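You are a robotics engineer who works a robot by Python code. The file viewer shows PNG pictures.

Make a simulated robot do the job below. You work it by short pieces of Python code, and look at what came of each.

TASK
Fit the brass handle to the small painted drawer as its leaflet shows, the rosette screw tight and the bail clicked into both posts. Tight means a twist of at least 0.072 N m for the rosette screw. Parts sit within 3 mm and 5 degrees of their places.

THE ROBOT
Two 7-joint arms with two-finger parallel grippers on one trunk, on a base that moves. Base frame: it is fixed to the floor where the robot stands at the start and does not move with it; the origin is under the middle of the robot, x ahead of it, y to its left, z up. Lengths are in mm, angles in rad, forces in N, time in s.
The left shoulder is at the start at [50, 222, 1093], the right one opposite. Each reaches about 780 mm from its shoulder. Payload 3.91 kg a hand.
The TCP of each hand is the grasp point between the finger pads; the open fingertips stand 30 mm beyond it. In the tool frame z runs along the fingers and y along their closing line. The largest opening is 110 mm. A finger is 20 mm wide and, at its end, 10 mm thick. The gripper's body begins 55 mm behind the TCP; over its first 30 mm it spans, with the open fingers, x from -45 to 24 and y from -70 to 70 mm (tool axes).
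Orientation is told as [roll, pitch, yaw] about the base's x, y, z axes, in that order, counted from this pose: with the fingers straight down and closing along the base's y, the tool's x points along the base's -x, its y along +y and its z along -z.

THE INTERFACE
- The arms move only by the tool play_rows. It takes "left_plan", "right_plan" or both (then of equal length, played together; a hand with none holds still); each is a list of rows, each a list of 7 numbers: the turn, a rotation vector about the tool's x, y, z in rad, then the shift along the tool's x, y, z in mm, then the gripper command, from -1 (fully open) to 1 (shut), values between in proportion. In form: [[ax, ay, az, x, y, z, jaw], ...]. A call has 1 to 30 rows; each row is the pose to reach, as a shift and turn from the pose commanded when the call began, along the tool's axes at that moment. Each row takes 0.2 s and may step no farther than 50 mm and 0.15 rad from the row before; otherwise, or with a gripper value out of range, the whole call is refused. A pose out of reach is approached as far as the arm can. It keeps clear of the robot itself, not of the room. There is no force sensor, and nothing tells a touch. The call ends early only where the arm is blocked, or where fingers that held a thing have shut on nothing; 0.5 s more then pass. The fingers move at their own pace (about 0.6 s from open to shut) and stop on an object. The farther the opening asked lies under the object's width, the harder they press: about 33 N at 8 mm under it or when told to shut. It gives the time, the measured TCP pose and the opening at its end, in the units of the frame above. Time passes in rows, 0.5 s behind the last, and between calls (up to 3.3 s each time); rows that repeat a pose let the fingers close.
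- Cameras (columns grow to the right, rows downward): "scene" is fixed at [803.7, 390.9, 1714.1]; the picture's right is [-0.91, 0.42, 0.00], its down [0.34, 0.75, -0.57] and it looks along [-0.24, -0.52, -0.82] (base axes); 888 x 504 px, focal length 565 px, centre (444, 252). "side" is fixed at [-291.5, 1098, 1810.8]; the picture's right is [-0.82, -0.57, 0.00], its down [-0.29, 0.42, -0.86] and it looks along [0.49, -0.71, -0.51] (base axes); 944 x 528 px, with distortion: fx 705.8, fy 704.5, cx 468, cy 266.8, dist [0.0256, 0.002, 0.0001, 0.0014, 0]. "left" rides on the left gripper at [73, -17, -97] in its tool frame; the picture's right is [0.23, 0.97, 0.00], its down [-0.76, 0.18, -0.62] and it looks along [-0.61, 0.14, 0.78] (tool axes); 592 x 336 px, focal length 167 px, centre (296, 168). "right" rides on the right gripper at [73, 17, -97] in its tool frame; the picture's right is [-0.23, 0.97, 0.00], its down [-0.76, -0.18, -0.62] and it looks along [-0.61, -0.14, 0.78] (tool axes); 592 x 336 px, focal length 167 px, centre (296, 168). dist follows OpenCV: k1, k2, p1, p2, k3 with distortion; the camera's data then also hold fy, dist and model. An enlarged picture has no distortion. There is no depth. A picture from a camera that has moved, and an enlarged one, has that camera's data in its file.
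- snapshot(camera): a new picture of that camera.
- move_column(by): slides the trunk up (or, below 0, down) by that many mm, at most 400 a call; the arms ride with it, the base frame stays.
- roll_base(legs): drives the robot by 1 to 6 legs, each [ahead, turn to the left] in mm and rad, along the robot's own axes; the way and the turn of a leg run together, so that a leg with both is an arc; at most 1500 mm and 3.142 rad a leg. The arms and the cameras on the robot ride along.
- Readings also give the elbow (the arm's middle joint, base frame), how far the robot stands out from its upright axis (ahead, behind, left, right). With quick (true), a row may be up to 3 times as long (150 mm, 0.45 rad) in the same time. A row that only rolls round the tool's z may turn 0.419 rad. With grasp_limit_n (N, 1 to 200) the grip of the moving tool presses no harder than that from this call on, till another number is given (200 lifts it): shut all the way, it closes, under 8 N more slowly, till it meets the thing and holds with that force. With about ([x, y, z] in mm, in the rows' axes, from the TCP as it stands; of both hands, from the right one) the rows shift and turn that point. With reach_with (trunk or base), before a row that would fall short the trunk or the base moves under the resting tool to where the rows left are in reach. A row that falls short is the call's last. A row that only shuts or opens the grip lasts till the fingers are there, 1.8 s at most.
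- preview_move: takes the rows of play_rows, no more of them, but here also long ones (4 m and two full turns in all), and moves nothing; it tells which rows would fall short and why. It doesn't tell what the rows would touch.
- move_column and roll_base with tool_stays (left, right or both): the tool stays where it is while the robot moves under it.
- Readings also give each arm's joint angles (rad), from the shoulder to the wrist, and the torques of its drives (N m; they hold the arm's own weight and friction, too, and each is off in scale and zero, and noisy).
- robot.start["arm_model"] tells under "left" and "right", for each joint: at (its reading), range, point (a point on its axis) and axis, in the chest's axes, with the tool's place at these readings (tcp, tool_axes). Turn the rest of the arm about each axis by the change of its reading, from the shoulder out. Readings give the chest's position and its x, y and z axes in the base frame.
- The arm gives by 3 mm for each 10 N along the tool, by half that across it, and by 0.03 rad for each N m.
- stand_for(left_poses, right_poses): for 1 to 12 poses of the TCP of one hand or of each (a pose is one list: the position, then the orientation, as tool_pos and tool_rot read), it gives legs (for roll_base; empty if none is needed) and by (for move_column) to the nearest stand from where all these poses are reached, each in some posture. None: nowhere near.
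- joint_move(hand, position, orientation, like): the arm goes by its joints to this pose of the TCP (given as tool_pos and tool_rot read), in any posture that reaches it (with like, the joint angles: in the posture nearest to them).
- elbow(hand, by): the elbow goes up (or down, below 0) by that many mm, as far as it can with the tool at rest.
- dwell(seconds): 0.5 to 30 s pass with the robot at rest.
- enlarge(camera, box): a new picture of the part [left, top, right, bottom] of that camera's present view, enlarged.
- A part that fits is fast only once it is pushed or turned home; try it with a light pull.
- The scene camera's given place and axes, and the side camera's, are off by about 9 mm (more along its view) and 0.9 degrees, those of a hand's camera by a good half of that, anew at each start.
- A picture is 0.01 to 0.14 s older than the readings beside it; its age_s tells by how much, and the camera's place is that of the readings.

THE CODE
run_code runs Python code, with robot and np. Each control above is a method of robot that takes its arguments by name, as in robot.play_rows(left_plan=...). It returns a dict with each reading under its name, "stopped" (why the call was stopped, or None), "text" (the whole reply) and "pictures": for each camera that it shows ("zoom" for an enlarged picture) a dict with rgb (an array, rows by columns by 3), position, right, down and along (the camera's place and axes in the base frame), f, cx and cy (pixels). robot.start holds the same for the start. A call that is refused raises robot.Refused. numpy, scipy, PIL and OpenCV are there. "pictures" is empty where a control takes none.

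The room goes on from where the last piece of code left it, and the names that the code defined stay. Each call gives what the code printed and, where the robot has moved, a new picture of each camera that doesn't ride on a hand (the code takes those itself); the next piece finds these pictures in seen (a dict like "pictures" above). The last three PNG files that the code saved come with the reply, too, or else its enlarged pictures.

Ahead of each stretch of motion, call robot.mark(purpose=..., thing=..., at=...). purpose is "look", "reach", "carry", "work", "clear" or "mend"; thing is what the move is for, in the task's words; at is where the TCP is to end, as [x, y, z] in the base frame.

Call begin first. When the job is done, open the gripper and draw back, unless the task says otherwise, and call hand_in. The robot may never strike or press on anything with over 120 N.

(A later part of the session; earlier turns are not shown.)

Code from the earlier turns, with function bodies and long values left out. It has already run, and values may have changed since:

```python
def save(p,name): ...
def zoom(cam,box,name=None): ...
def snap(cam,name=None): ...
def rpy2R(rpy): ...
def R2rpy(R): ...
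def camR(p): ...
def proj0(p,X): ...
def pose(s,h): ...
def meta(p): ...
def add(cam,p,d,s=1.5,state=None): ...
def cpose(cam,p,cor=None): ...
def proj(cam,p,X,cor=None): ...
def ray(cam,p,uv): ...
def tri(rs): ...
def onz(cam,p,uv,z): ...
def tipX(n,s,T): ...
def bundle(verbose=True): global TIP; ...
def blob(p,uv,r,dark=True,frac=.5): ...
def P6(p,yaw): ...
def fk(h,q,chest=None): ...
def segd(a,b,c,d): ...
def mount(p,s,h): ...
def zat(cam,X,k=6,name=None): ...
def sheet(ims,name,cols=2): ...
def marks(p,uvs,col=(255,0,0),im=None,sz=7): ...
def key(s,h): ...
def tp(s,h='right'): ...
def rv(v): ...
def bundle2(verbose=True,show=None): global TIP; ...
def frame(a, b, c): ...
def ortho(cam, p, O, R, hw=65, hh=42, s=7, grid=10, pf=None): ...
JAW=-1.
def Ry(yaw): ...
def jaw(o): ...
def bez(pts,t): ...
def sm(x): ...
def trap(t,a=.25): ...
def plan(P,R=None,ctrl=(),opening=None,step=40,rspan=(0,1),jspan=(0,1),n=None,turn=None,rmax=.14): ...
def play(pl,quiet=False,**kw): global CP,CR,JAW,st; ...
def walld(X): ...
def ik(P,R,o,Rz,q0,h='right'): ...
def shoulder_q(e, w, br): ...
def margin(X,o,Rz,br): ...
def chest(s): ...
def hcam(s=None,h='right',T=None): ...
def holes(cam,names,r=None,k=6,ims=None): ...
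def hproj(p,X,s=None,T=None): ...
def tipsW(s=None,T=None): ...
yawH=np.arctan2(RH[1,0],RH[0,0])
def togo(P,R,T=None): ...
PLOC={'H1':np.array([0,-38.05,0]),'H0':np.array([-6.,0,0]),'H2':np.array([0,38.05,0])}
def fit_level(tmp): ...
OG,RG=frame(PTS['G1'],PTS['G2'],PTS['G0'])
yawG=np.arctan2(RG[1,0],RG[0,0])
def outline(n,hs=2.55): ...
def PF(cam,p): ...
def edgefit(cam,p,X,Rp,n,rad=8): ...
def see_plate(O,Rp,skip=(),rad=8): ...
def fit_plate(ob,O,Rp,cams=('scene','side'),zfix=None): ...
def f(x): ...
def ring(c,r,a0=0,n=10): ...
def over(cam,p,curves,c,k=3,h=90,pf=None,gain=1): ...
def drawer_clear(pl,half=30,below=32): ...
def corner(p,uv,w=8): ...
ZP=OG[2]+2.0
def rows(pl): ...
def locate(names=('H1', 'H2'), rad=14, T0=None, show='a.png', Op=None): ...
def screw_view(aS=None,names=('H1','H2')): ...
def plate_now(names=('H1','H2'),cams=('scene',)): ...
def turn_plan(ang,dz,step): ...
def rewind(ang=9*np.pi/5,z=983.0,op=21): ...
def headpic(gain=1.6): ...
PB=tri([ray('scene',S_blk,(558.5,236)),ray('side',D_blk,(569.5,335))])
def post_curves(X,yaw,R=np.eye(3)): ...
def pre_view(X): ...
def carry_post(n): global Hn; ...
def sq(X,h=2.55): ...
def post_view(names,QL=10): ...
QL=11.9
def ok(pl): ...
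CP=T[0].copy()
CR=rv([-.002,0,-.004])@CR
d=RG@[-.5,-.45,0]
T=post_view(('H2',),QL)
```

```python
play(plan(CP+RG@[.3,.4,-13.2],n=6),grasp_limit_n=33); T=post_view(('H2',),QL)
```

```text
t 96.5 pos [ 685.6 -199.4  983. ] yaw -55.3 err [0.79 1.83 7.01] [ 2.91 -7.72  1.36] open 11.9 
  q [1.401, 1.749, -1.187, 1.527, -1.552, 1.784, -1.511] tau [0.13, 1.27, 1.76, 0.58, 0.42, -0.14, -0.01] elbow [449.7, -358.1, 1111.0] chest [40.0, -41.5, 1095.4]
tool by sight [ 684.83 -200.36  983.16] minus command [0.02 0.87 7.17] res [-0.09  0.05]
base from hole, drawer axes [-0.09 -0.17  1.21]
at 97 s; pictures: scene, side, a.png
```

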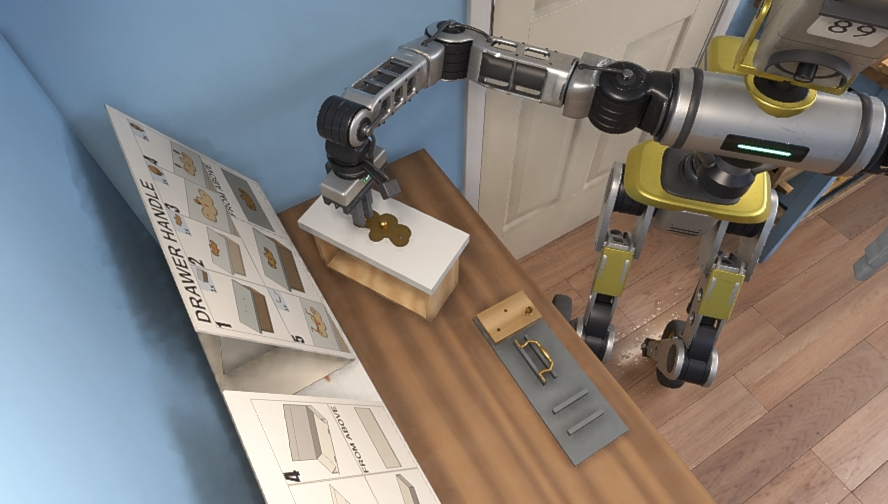

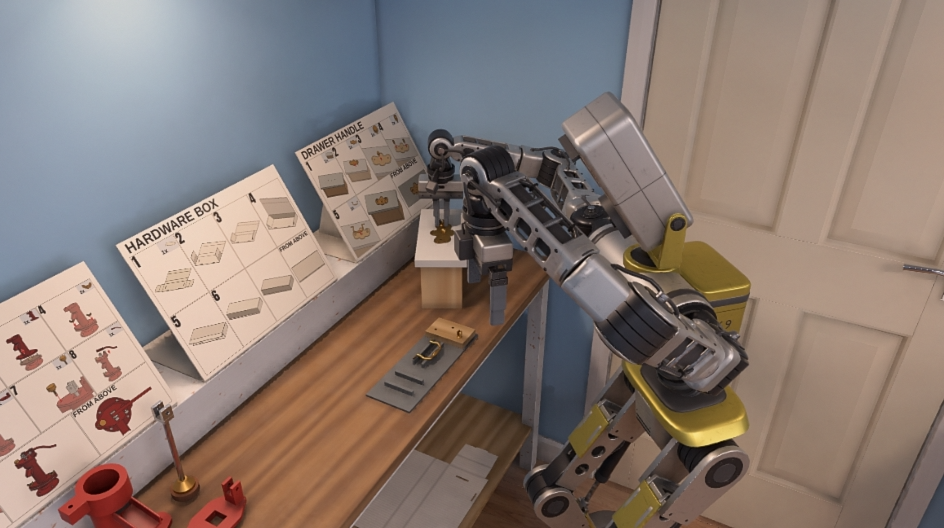

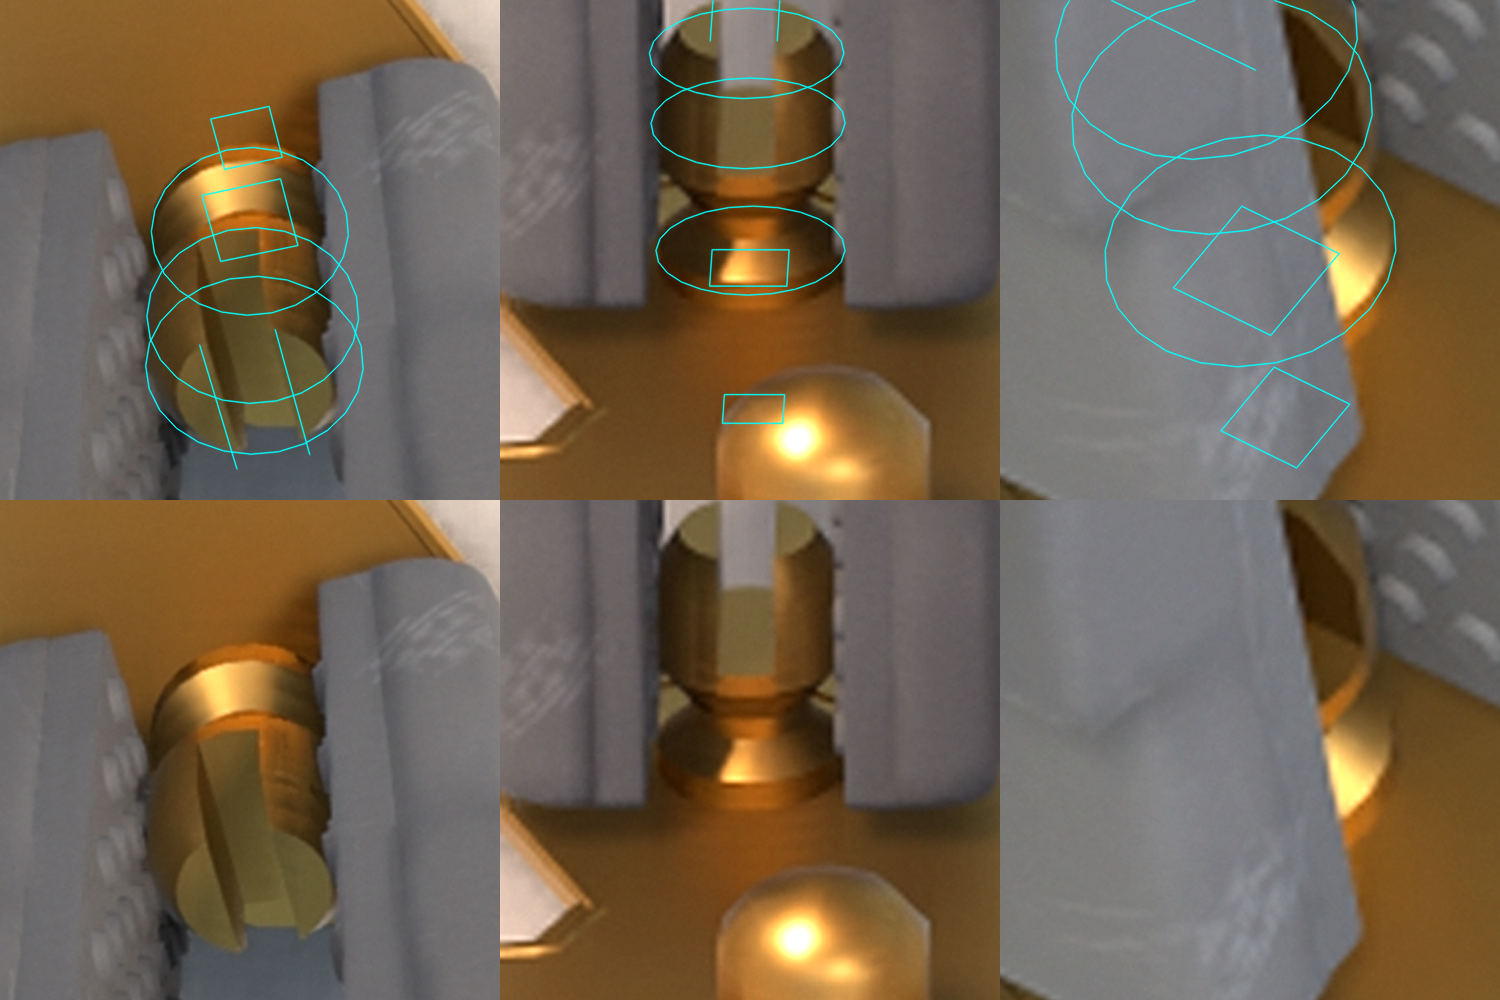

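```python
def seat_pic(X):
    s2=zat('side',X+[0,0,8],18); return over('side',s2,[ring(X,6.25,yawG,24)[3:10]],X+[0,0,6],3,80,gain=1.5)
v=[seat_pic(Hn)]
play(plan(CP+[0,0,-4],n=2)); v.append(seat_pic(Hn)); T,_=locate(('H2',))
sheet(v,'b.png',3)
```

```text
t 97.1 pos [ 685.4 -199.4  982.9] yaw -55.3 err [ 0.59  1.83 10.91] [  3.79 -10.75   1.36] open 11.9 
  q [1.4, 1.752, -1.187, 1.529, -1.552, 1.777, -1.511] tau [-2.1, 0.58, -0.68, 0.79, 0.6, 0.0, 0.02] elbow [448.2, -357.6, 1109.0] chest [38.2, -42.4, 1096.1]
tool by sight [ 684.84 -200.3   983.04] minus command [ 0.03  0.93 11.05] res [-0.07  0.05]
at 97 s; pictures: scene, side, b.png
```

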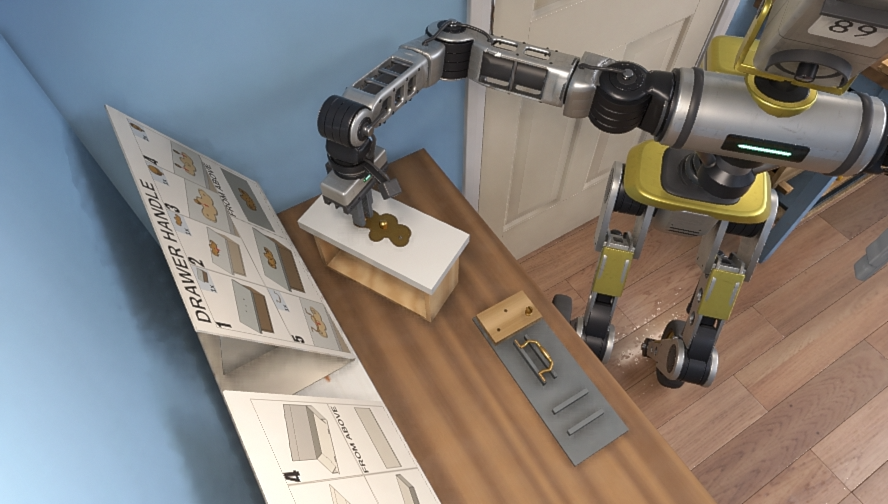

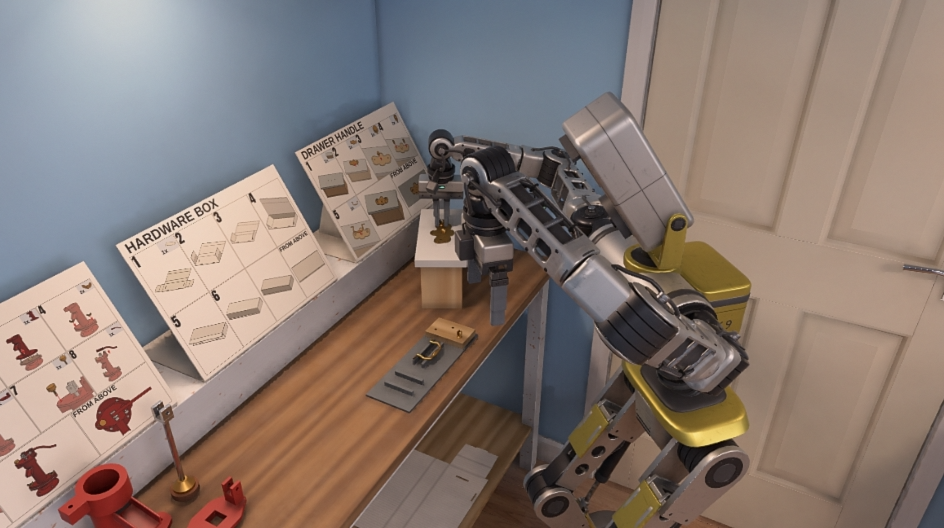

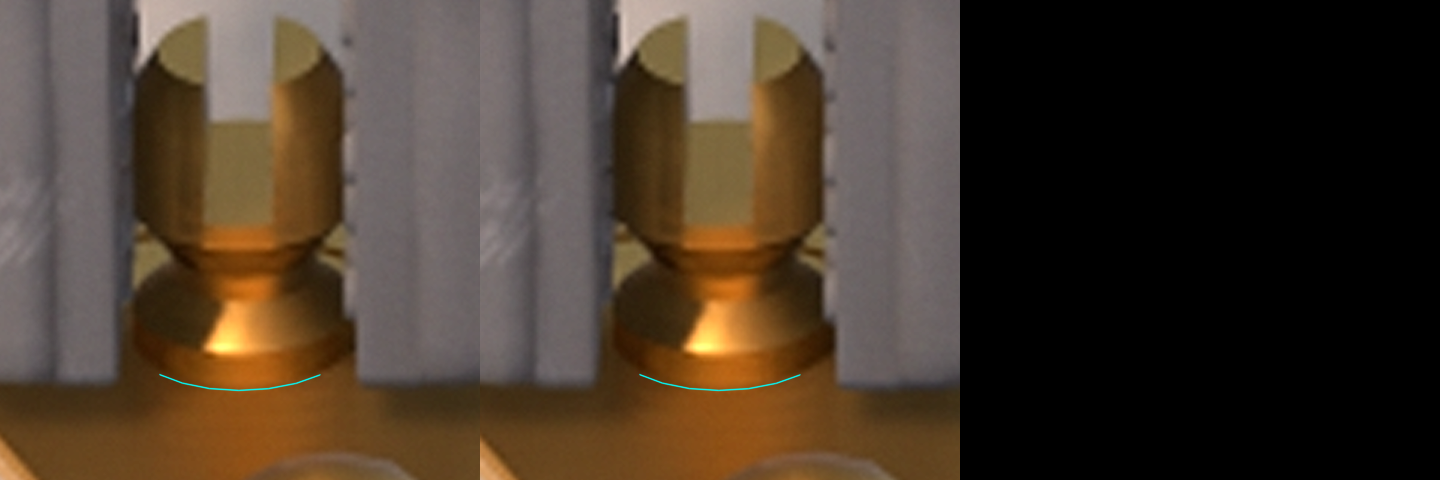

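```python
play(plan(np.array([CP[0],CP[1]+.5,985.2]),n=3)); v.append(seat_pic(Hn)); T,_=locate(('H2',))
sheet(v,'b.png',3)
```

```text
t 98.4 pos [ 686.3 -200.6  984.3] yaw -55.2 err [ 1.49  0.13 -0.9 ] [ 0.89 -3.04  2.35] open 12.0 
  q [1.398, 1.747, -1.175, 1.524, -1.552, 1.794, -1.513] tau [5.55, 2.89, 7.84, 0.18, 0.19, -0.13, 0.04] elbow [448.5, -360.7, 1107.6] chest [41.0, -41.7, 1096.3]
tool by sight [ 685.02 -199.73  984.29] minus command [ 0.2   1.01 -0.91] res [-0.07 -0.08]
at 98 s; pictures: scene, side, b.png
```

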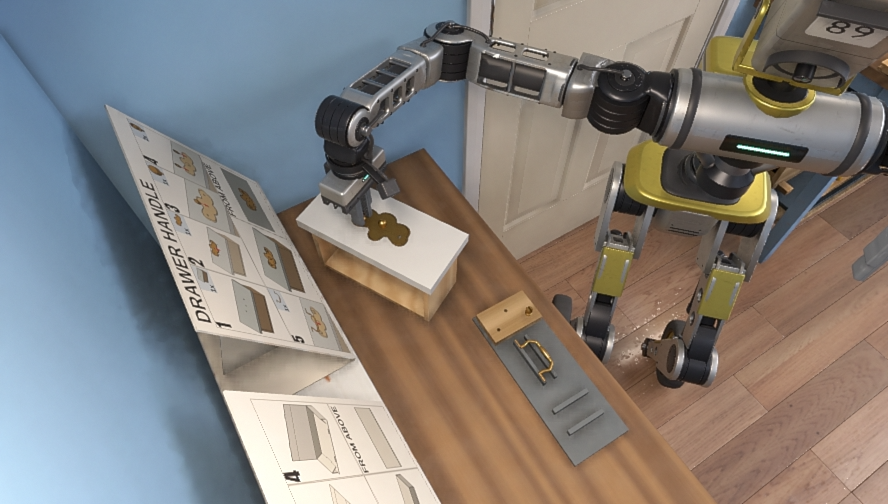

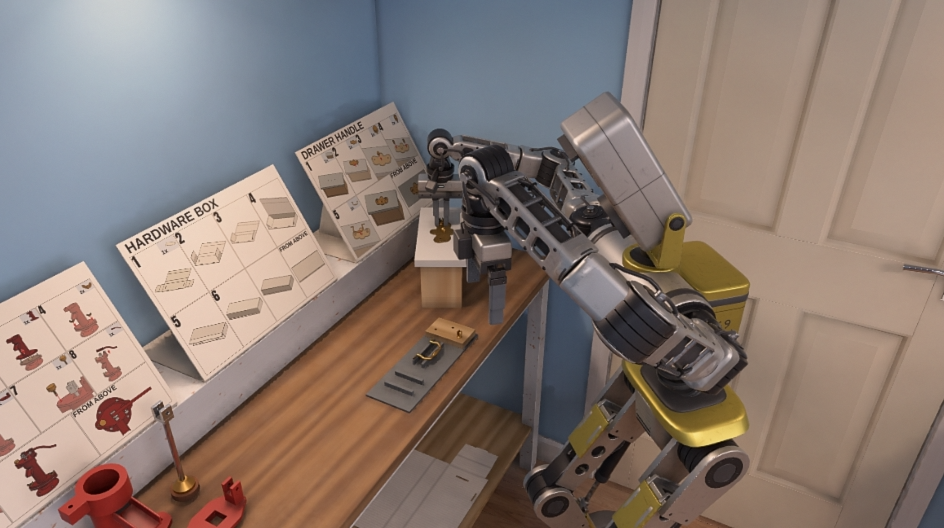

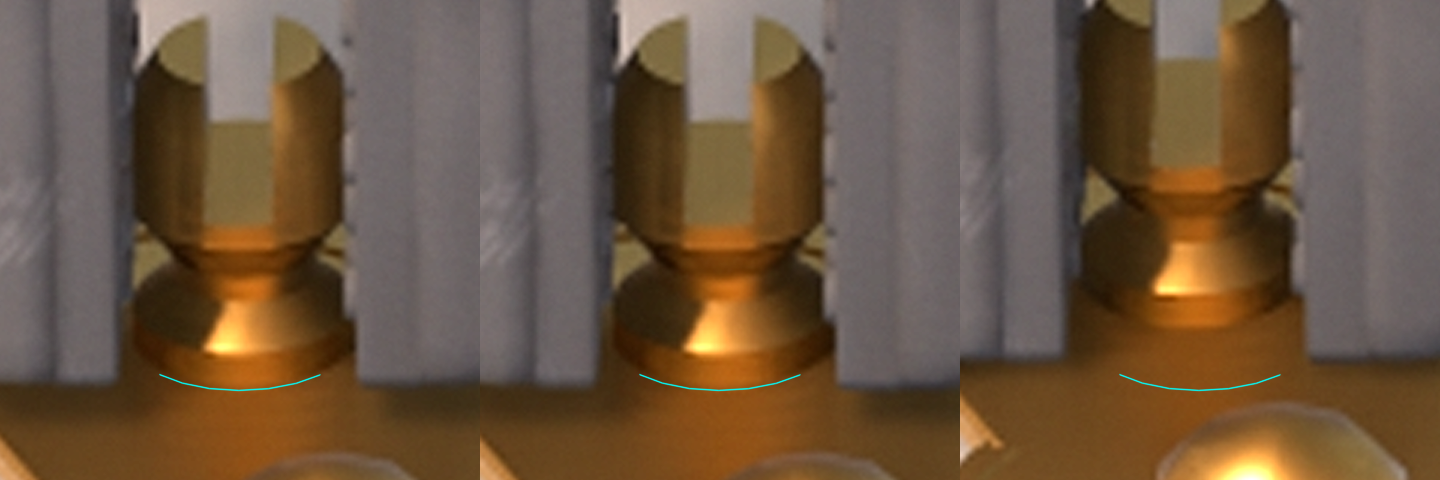

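```python
pl=plan(CP+[0,0,-2.6],n=2); pl+=[pl[-1],(pl[-1][0],CR,jaw(28))]
play(pl)
v=[seat_pic(Hn)]; sheet([zat('scene',OG,9),zat('side',OG,12)],'b.png',1); h=zat('right',Hn); sheet([h,snap('right')],'a.png')
```

```text
t 99.6 pos [ 684.3 -199.6  983.2] yaw -55.2 err [-0.51  1.13  0.6 ] [ 6.7  -2.66  2.34] open 28.1 
  q [1.396, 1.752, -1.178, 1.531, -1.545, 1.785, -1.508] tau [3.49, 2.03, 6.06, -0.17, -0.03, 0.09, -0.07] elbow [448.9, -358.8, 1109.1] chest [39.3, -41.4, 1095.9]
at 100 s; pictures: scene, side, b.png, a.png
```

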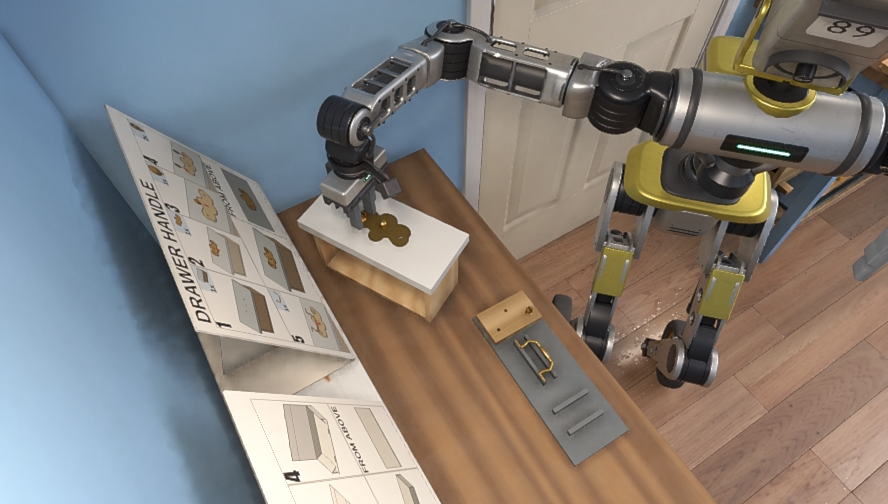

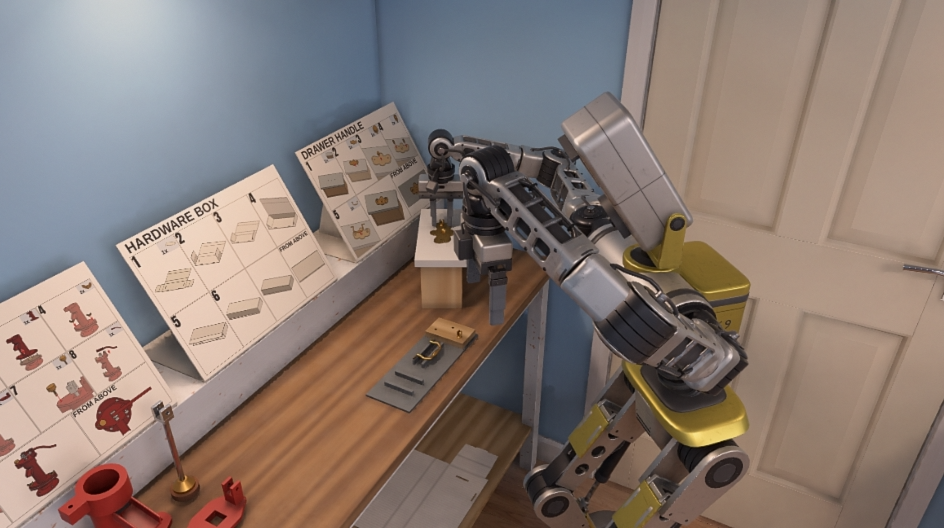

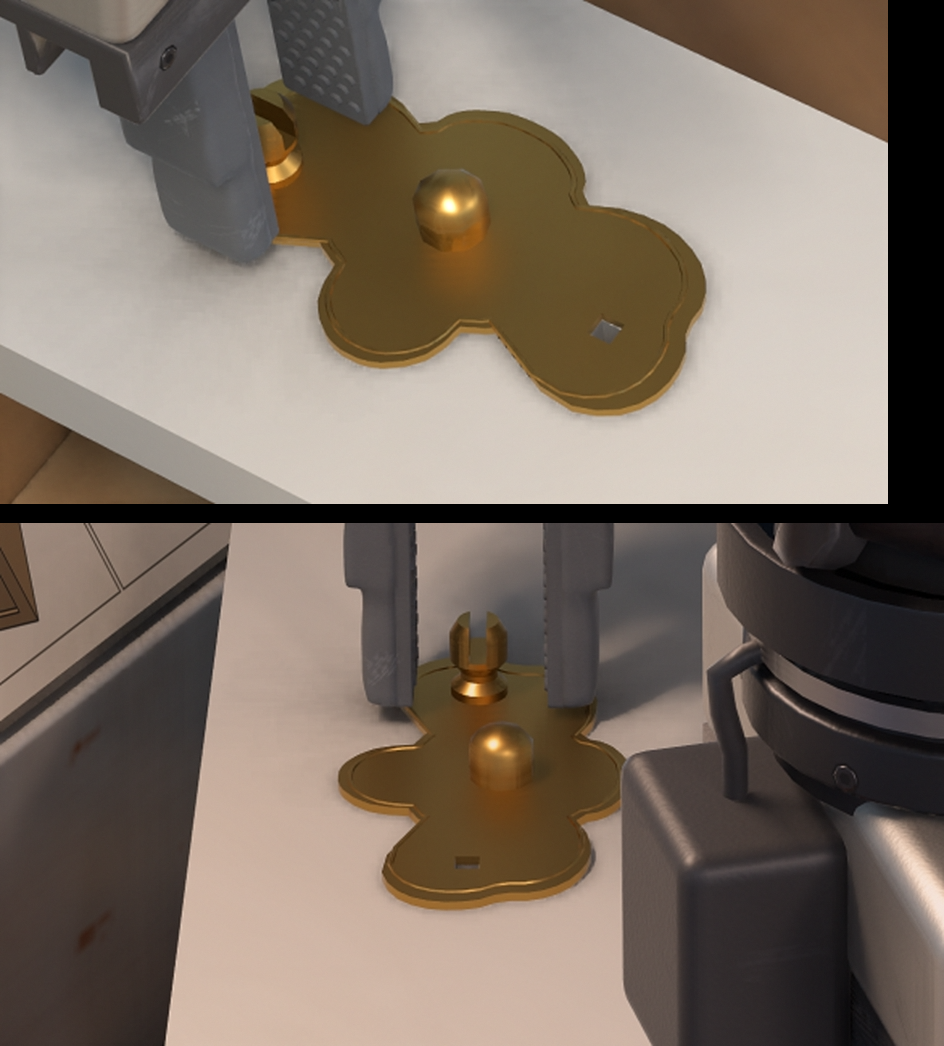

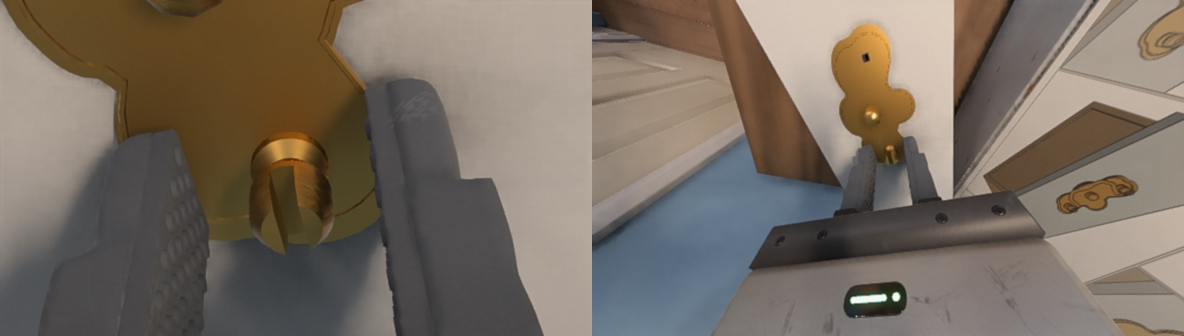

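```python
CP=CP+[0,.8,.1]
Gq=PB+[0,0,33.2]
robot.mark(purpose='reach',thing='second post',at=list(map(float,Gq)))
pl=plan(Gq+[0,0,20],Ry(yawH-np.pi/2),ctrl=[CP+[0,0,70],CP+[-5,5,60],[590,-85,1020],[450,50,1050],[460,40,1000],Gq+[0,0,90]],opening=28,rspan=(.15,.88),step=42)
print(len(pl),drawer_clear(pl),np.array([p for p,_,_ in pl]).round())
if ok(pl) and drawer_clear(pl)>25:
    play(pl); pre_view(PB)
```

```text
15 49.86054602673448 [[ 685. -200.  988.]
 [ 684. -199. 1005.]
 [ 675. -188. 1026.]
 [ 650. -160. 1034.]
 [ 622. -130. 1034.]
 [ 594. -100. 1032.]
 [ 566.  -70. 1029.]
 [ 538.  -40. 1024.]
 [ 510.  -12. 1014.]
 [ 485.   14.  996.]
 [ 470.   27.  961.]
 [ 470.   27.  923.]
 [ 471.   25.  895.]
 [ 471.   24.  879.]
 [ 471.   24.  873.]]
every row is in reach
t 103.0 pos [469.1  24.1 874.7] yaw -83.9 err [-2.07 -0.29  1.42] [ 1.52 -4.87  3.22] open 28.1 
  q [1.199, 1.335, -1.288, 2.272, -1.695, 1.564, 0.129] tau [6.21, 2.38, 5.08, 0.47, -0.04, -0.06, -0.05] elbow [514.2, -263.5, 1067.3] chest [39.4, -41.4, 1095.8]
at 103 s; pictures: scene, side, a.png
```

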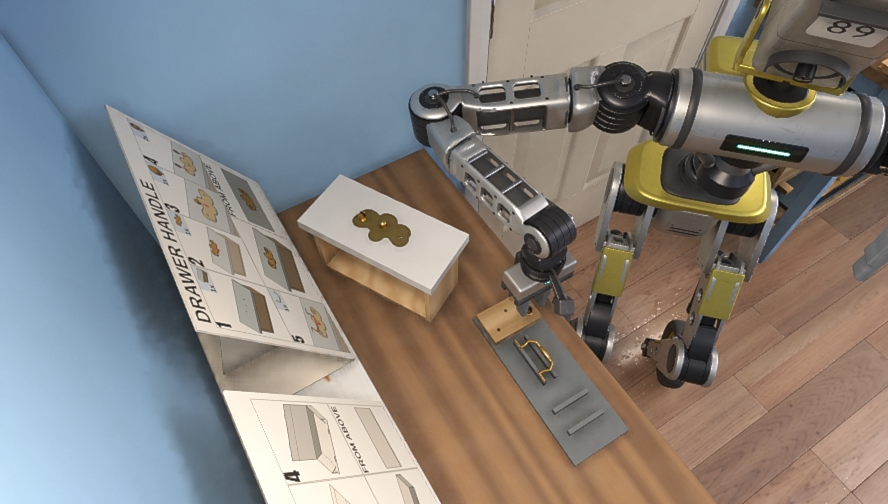

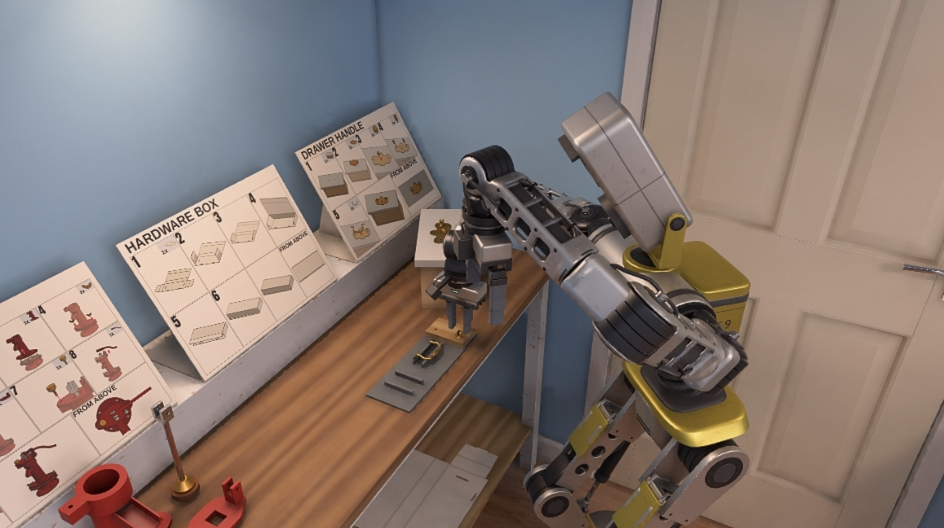

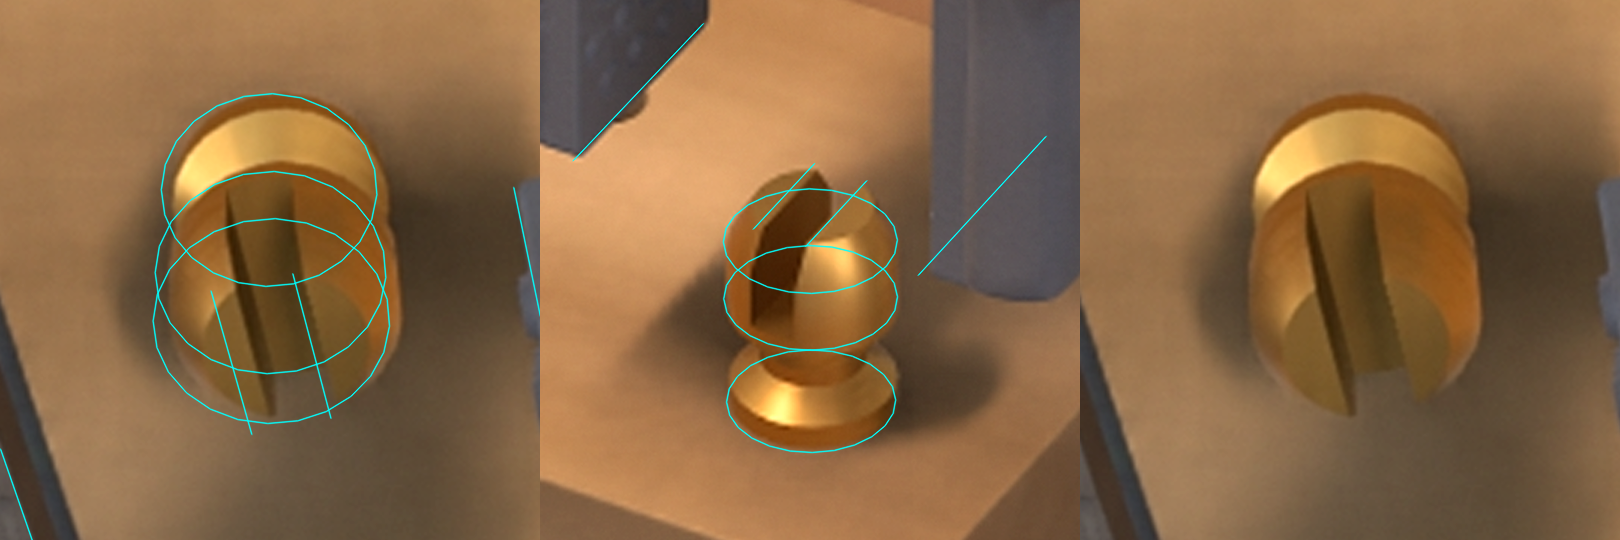

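```python
o=plate_now(('H2',),('scene','side'))
CP=CP+[-.9,.3,.7]; CR=rv([.002,-.003,.003])@CR
Rt=Ry(yawH-np.pi/2); pl=plan(Gq,Rt,n=3); pl+=[(Gq,Rt,JAW),(Gq,Rt,1.)]
play(pl,grasp_limit_n=25); pre_view(PB)
```

```text
plate holes vs drawer holes {('scene', 'H2'): array([ 0.28, -1.16]), ('side', 'H2'): array([ 0.3 , -1.19])}
t 105.0 pos [470.9  24.6 854.5] yaw -84.2 err [-0.27  0.21  1.22] [ 3.19 -1.68 -2.78] open 11.7 
  q [1.152, 1.332, -1.316, 2.258, -1.747, 1.511, 0.127] tau [6.13, 3.76, 5.1, 0.65, 0.1, -0.15, -0.06] elbow [517.9, -266.5, 1065.4] chest [39.4, -41.4, 1095.8]
at 105 s; pictures: scene, side, a.png
```

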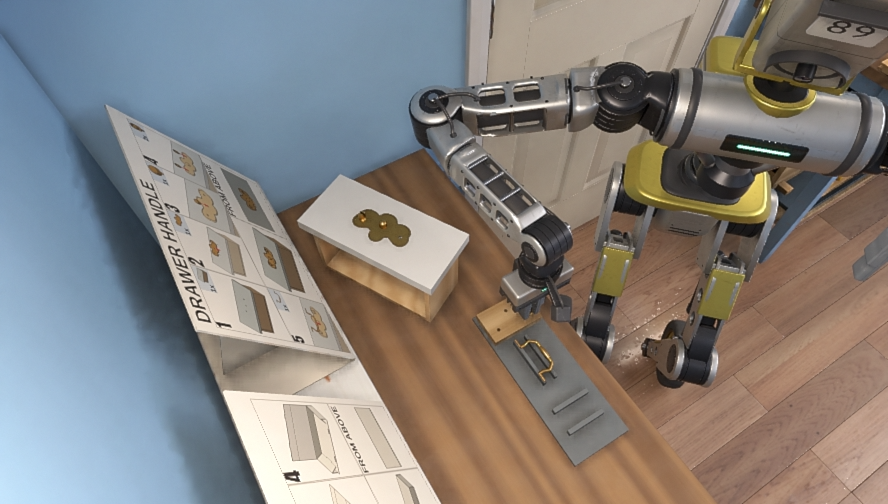

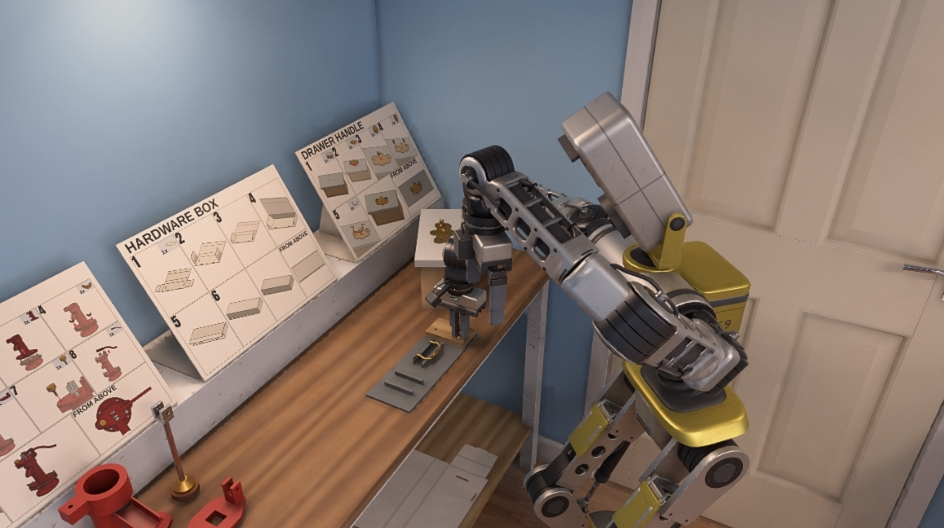

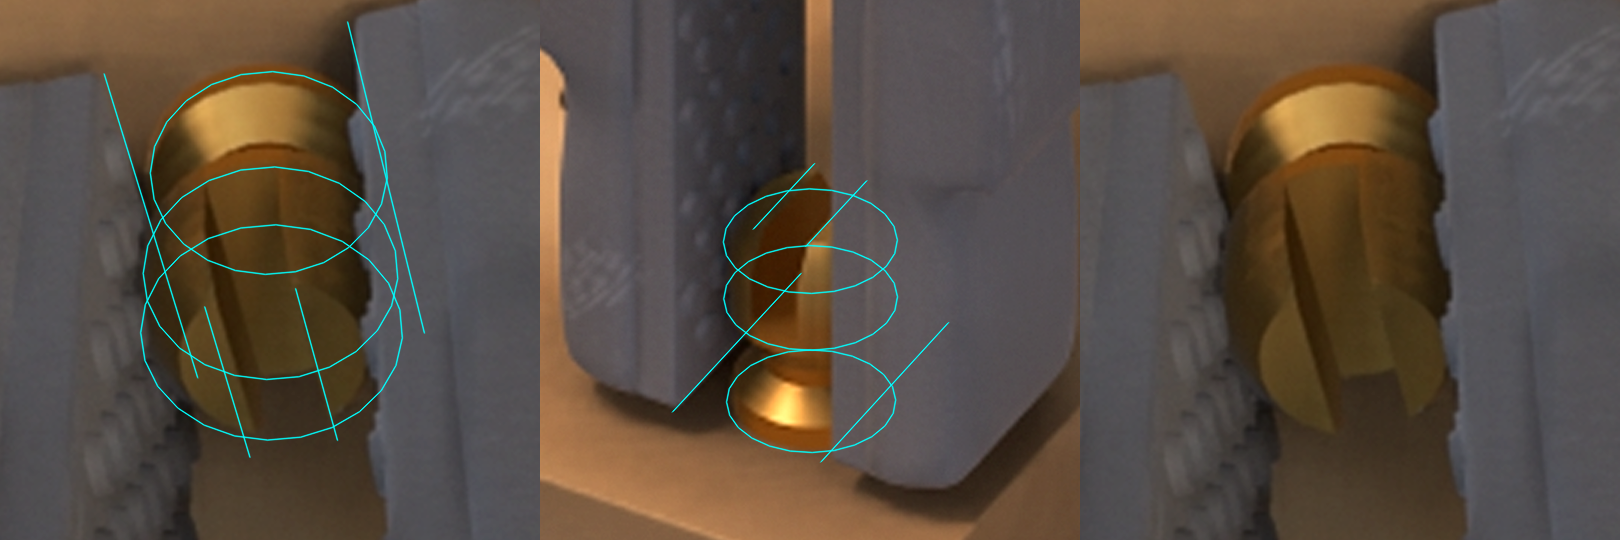

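```python
OP=OG+RG@[.27,-1.17,0]; OP[2]=ZP
QO=np.array([0,0,34.0]); Hn=OP+RG@PLOC['H2']; HOV=15.0
Rt=Ry(yawG-np.pi/2); Pt=Hn+[0,0,HOV]-Rt@QO
pl=plan(Pt,Rt,ctrl=[CP+[0,0,70],CP+[0,0,120],CP+[0,0,180],[570,-70,1035],Pt+[0,0,45]],rspan=(.2,.9),step=38)
pl=[(CP+[0,0,2],CR,JAW)]+pl
print(len(pl),drawer_clear(pl,20,46),np.array([p for p,_,_ in pl]).round())
if ok(pl) and drawer_clear(pl,20,46)>18:
    robot.mark(purpose='carry',thing='second post',at=list(map(float,Pt-[0,0,HOV])))
    play(pl); T=post_view(None,QL)
```

```text
15 31.575913159490028 [[ 471.   24.  855.]
 [ 471.   24.  858.]
 [ 471.   24.  873.]
 [ 471.   24.  899.]
 [ 473.   22.  933.]
 [ 481.   15.  966.]
 [ 498.   -1.  993.]
 [ 520.  -22. 1011.]
 [ 544.  -45. 1022.]
 [ 569.  -69. 1027.]
 [ 595.  -93. 1028.]
 [ 620. -117. 1025.]
 [ 636. -133. 1015.]
 [ 643. -138. 1003.]
 [ 643. -139.  998.]]
every row is in reach
t 108.4 pos [ 644.9 -136.   999.5] yaw -55.3 err [1.86 2.76 1.35] [ 3.35 -1.33  0.35] open 11.7 
  q [1.438, 1.688, -1.145, 1.723, -1.508, 1.857, -1.248] tau [4.32, 1.01, 5.65, 0.1, -0.02, 0.09, 0.01] elbow [463.2, -346.6, 1107.4] chest [39.4, -41.4, 1095.8]
base from hole, drawer axes [ 0.  0. 15.]
at 108 s; pictures: scene, side, a.png
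```

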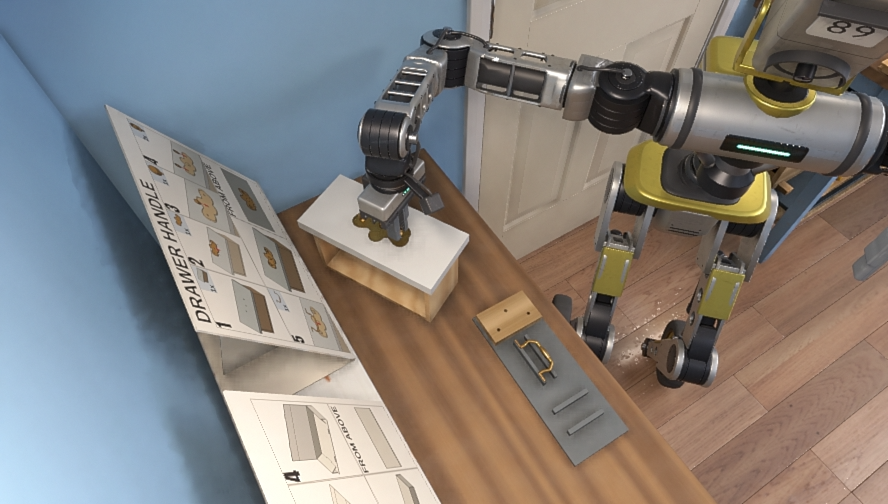

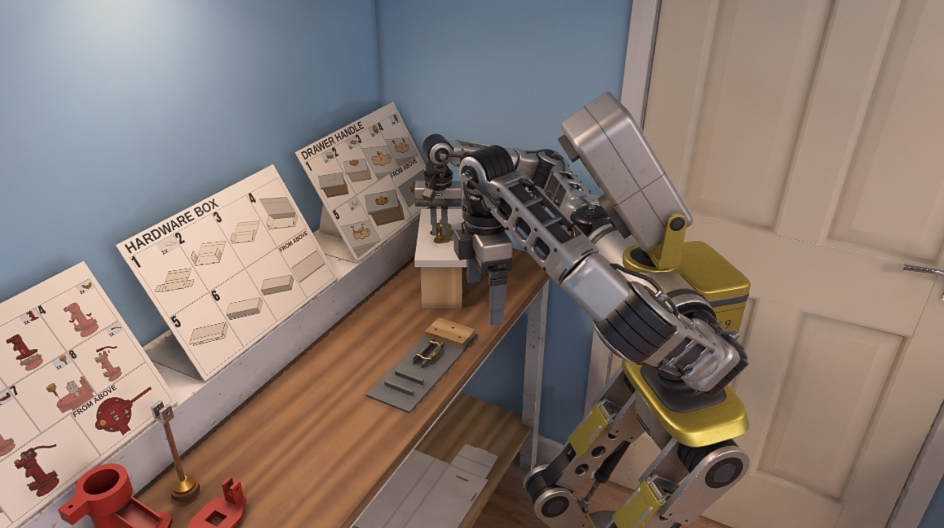

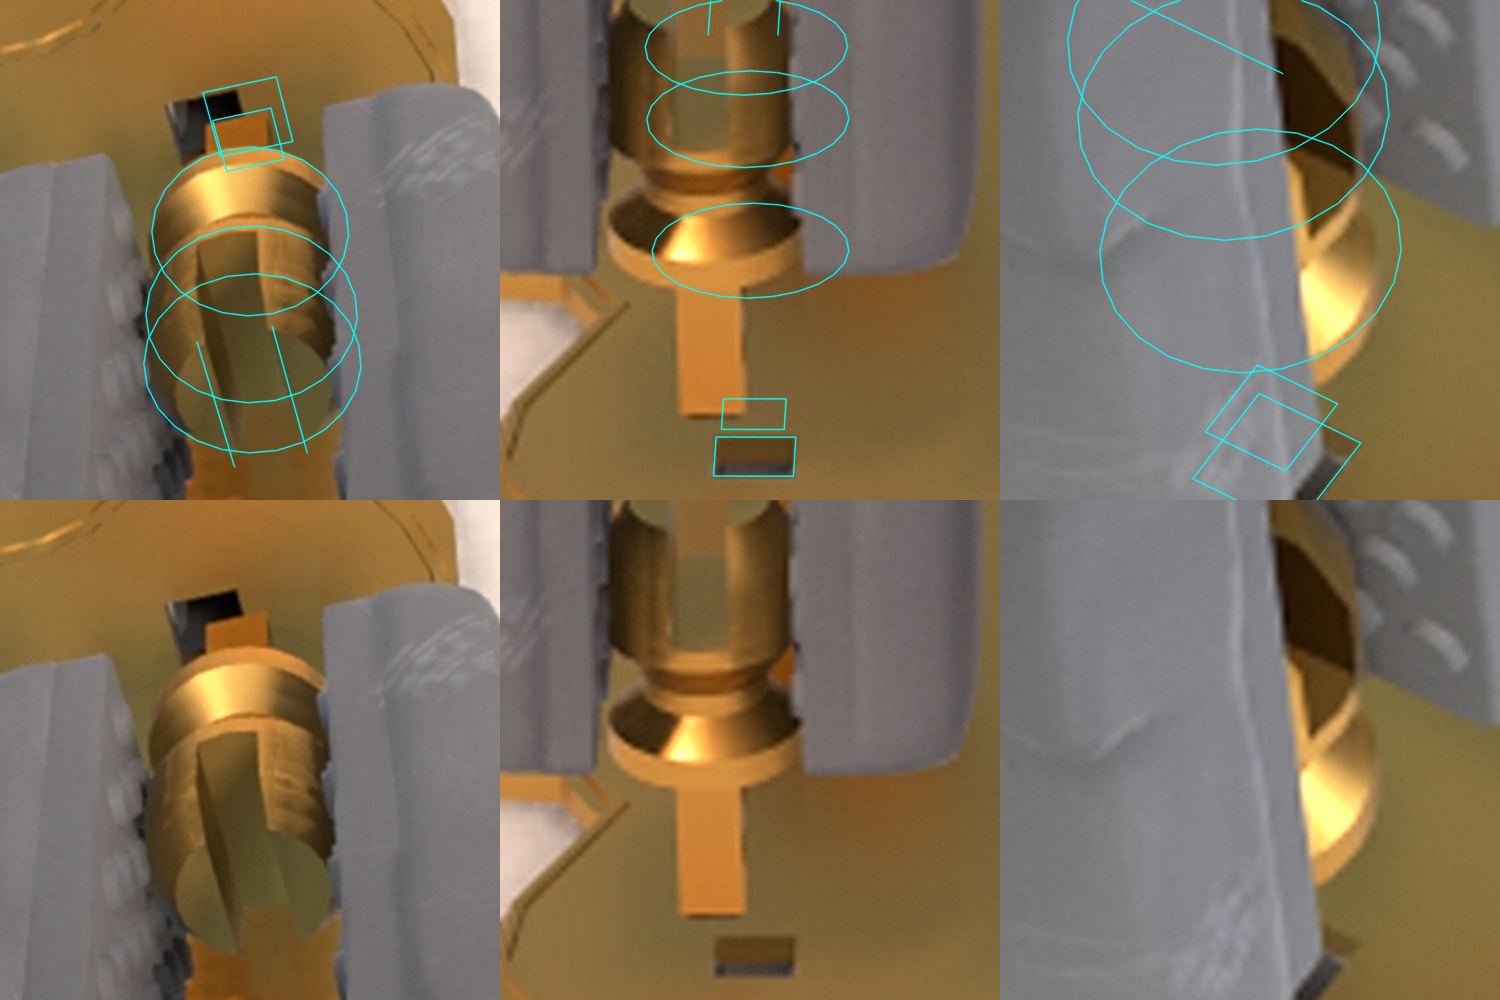

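```python
def tip_off(hand_tip,hand_hole,side_tip,side_hole,k=2.5):
    A=[];b=[]
    for cam,t,h,kk in(('right',hand_tip,hand_hole,6),('side',side_tip,side_hole,18)):
        p=zat(cam,Hn,kk); pf=PF(cam,p); A.append((pf(Hn+RG.T)-pf(Hn)).T); b.append((np.array(t)-h)/k)
    d=np.linalg.lstsq(np.vstack(A),np.concatenate(b),rcond=None)[0]+[0,.5,0]; print('tip offset',d); return d
d=tip_off((236,120),(201,97),(712.5,414),(754,476))
play(plan(CP+RG@[-d[0],-d[1],-(d[2]-1.0)],n=3)); CP=Hn+[0,0,QL+1]-CR@QO; T=post_view(None,QL)
```

```text
tip offset [2.52 0.79 4.7 ]
t 109.5 pos [ 643.  -141.8  995. ] yaw -55.2 err [ 1.59 -0.96  0.55] [4.68 2.02 2.35] open 11.7 
  q [1.429, 1.707, -1.154, 1.737, -1.501, 1.84, -1.251] tau [3.89, 2.26, 5.72, -0.32, -0.02, 0.02, -0.04] elbow [459.7, -352.4, 1108.2] chest [39.3, -41.4, 1095.7]
base from hole, drawer axes [ 0.   0.  12.9]
at 109 s; pictures: scene, side, a.png
```

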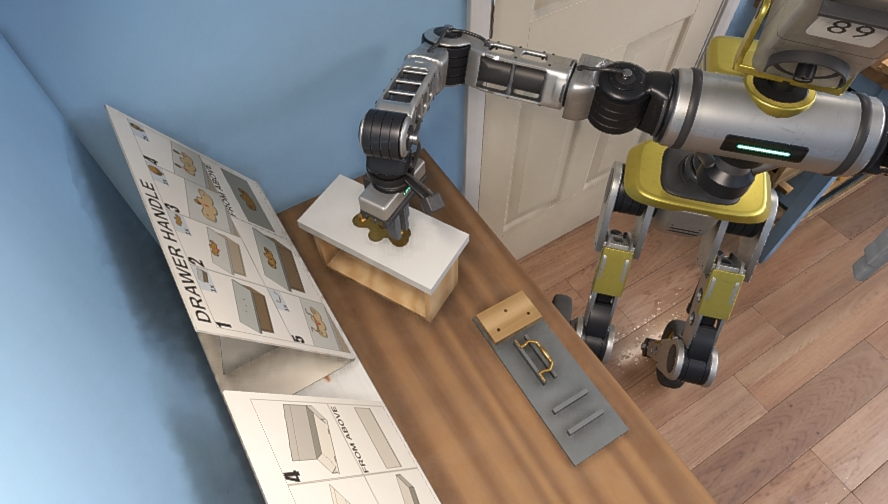

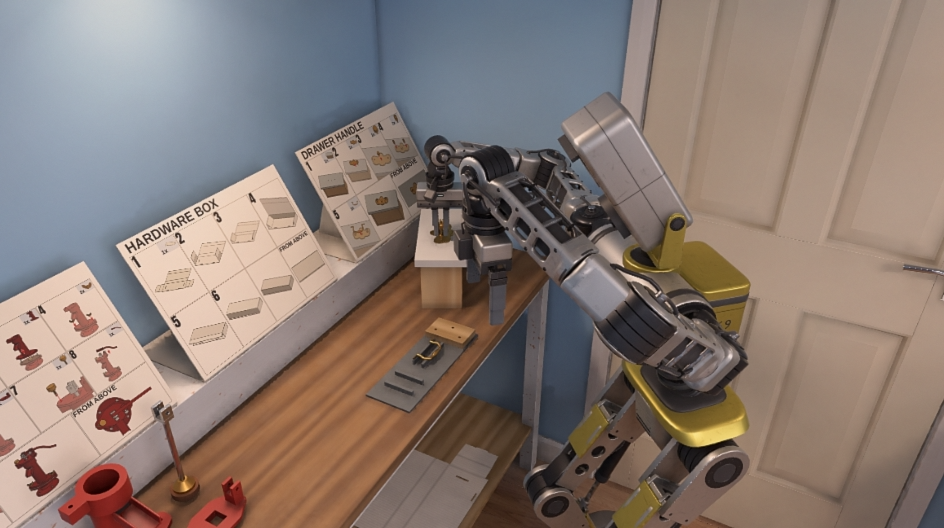

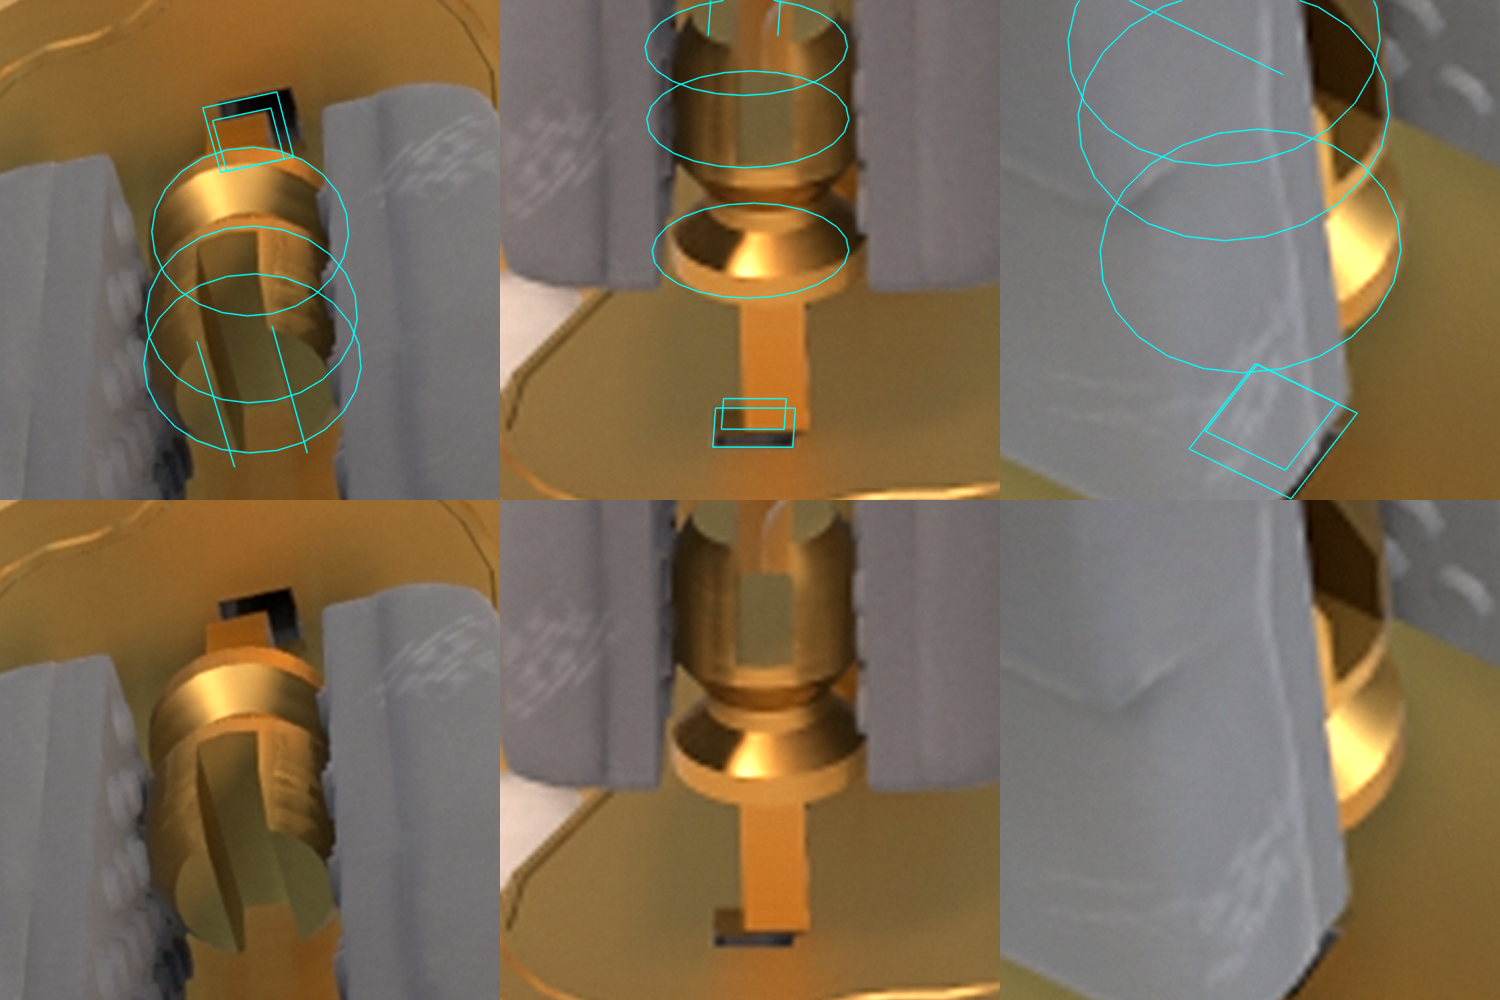

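```python
d=tip_off((236,119),(255,95.5),(776,431),(753.5,447))
play(plan(CP+RG@[-d[0]*.75,-d[1]*.75,.3],n=2)); T=post_view(None,QL)
```

```text
tip offset [-1.49 -0.6   0.58]
t 110.0 pos [ 642.9 -140.   994.8] yaw -55.5 err [-0.8  -2.24 -1.55] [ 1.08  1.96 -1.65] open 11.7 
  q [1.429, 1.703, -1.154, 1.735, -1.503, 1.84, -1.25] tau [3.68, 1.3, 5.79, -0.32, -0.03, 0.01, 0.03] elbow [458.0, -347.6, 1107.0] chest [39.4, -41.4, 1095.7]
base from hole, drawer axes [ 1.12  0.45 13.2 ]
at 110 s; pictures: scene, side, a.png
```

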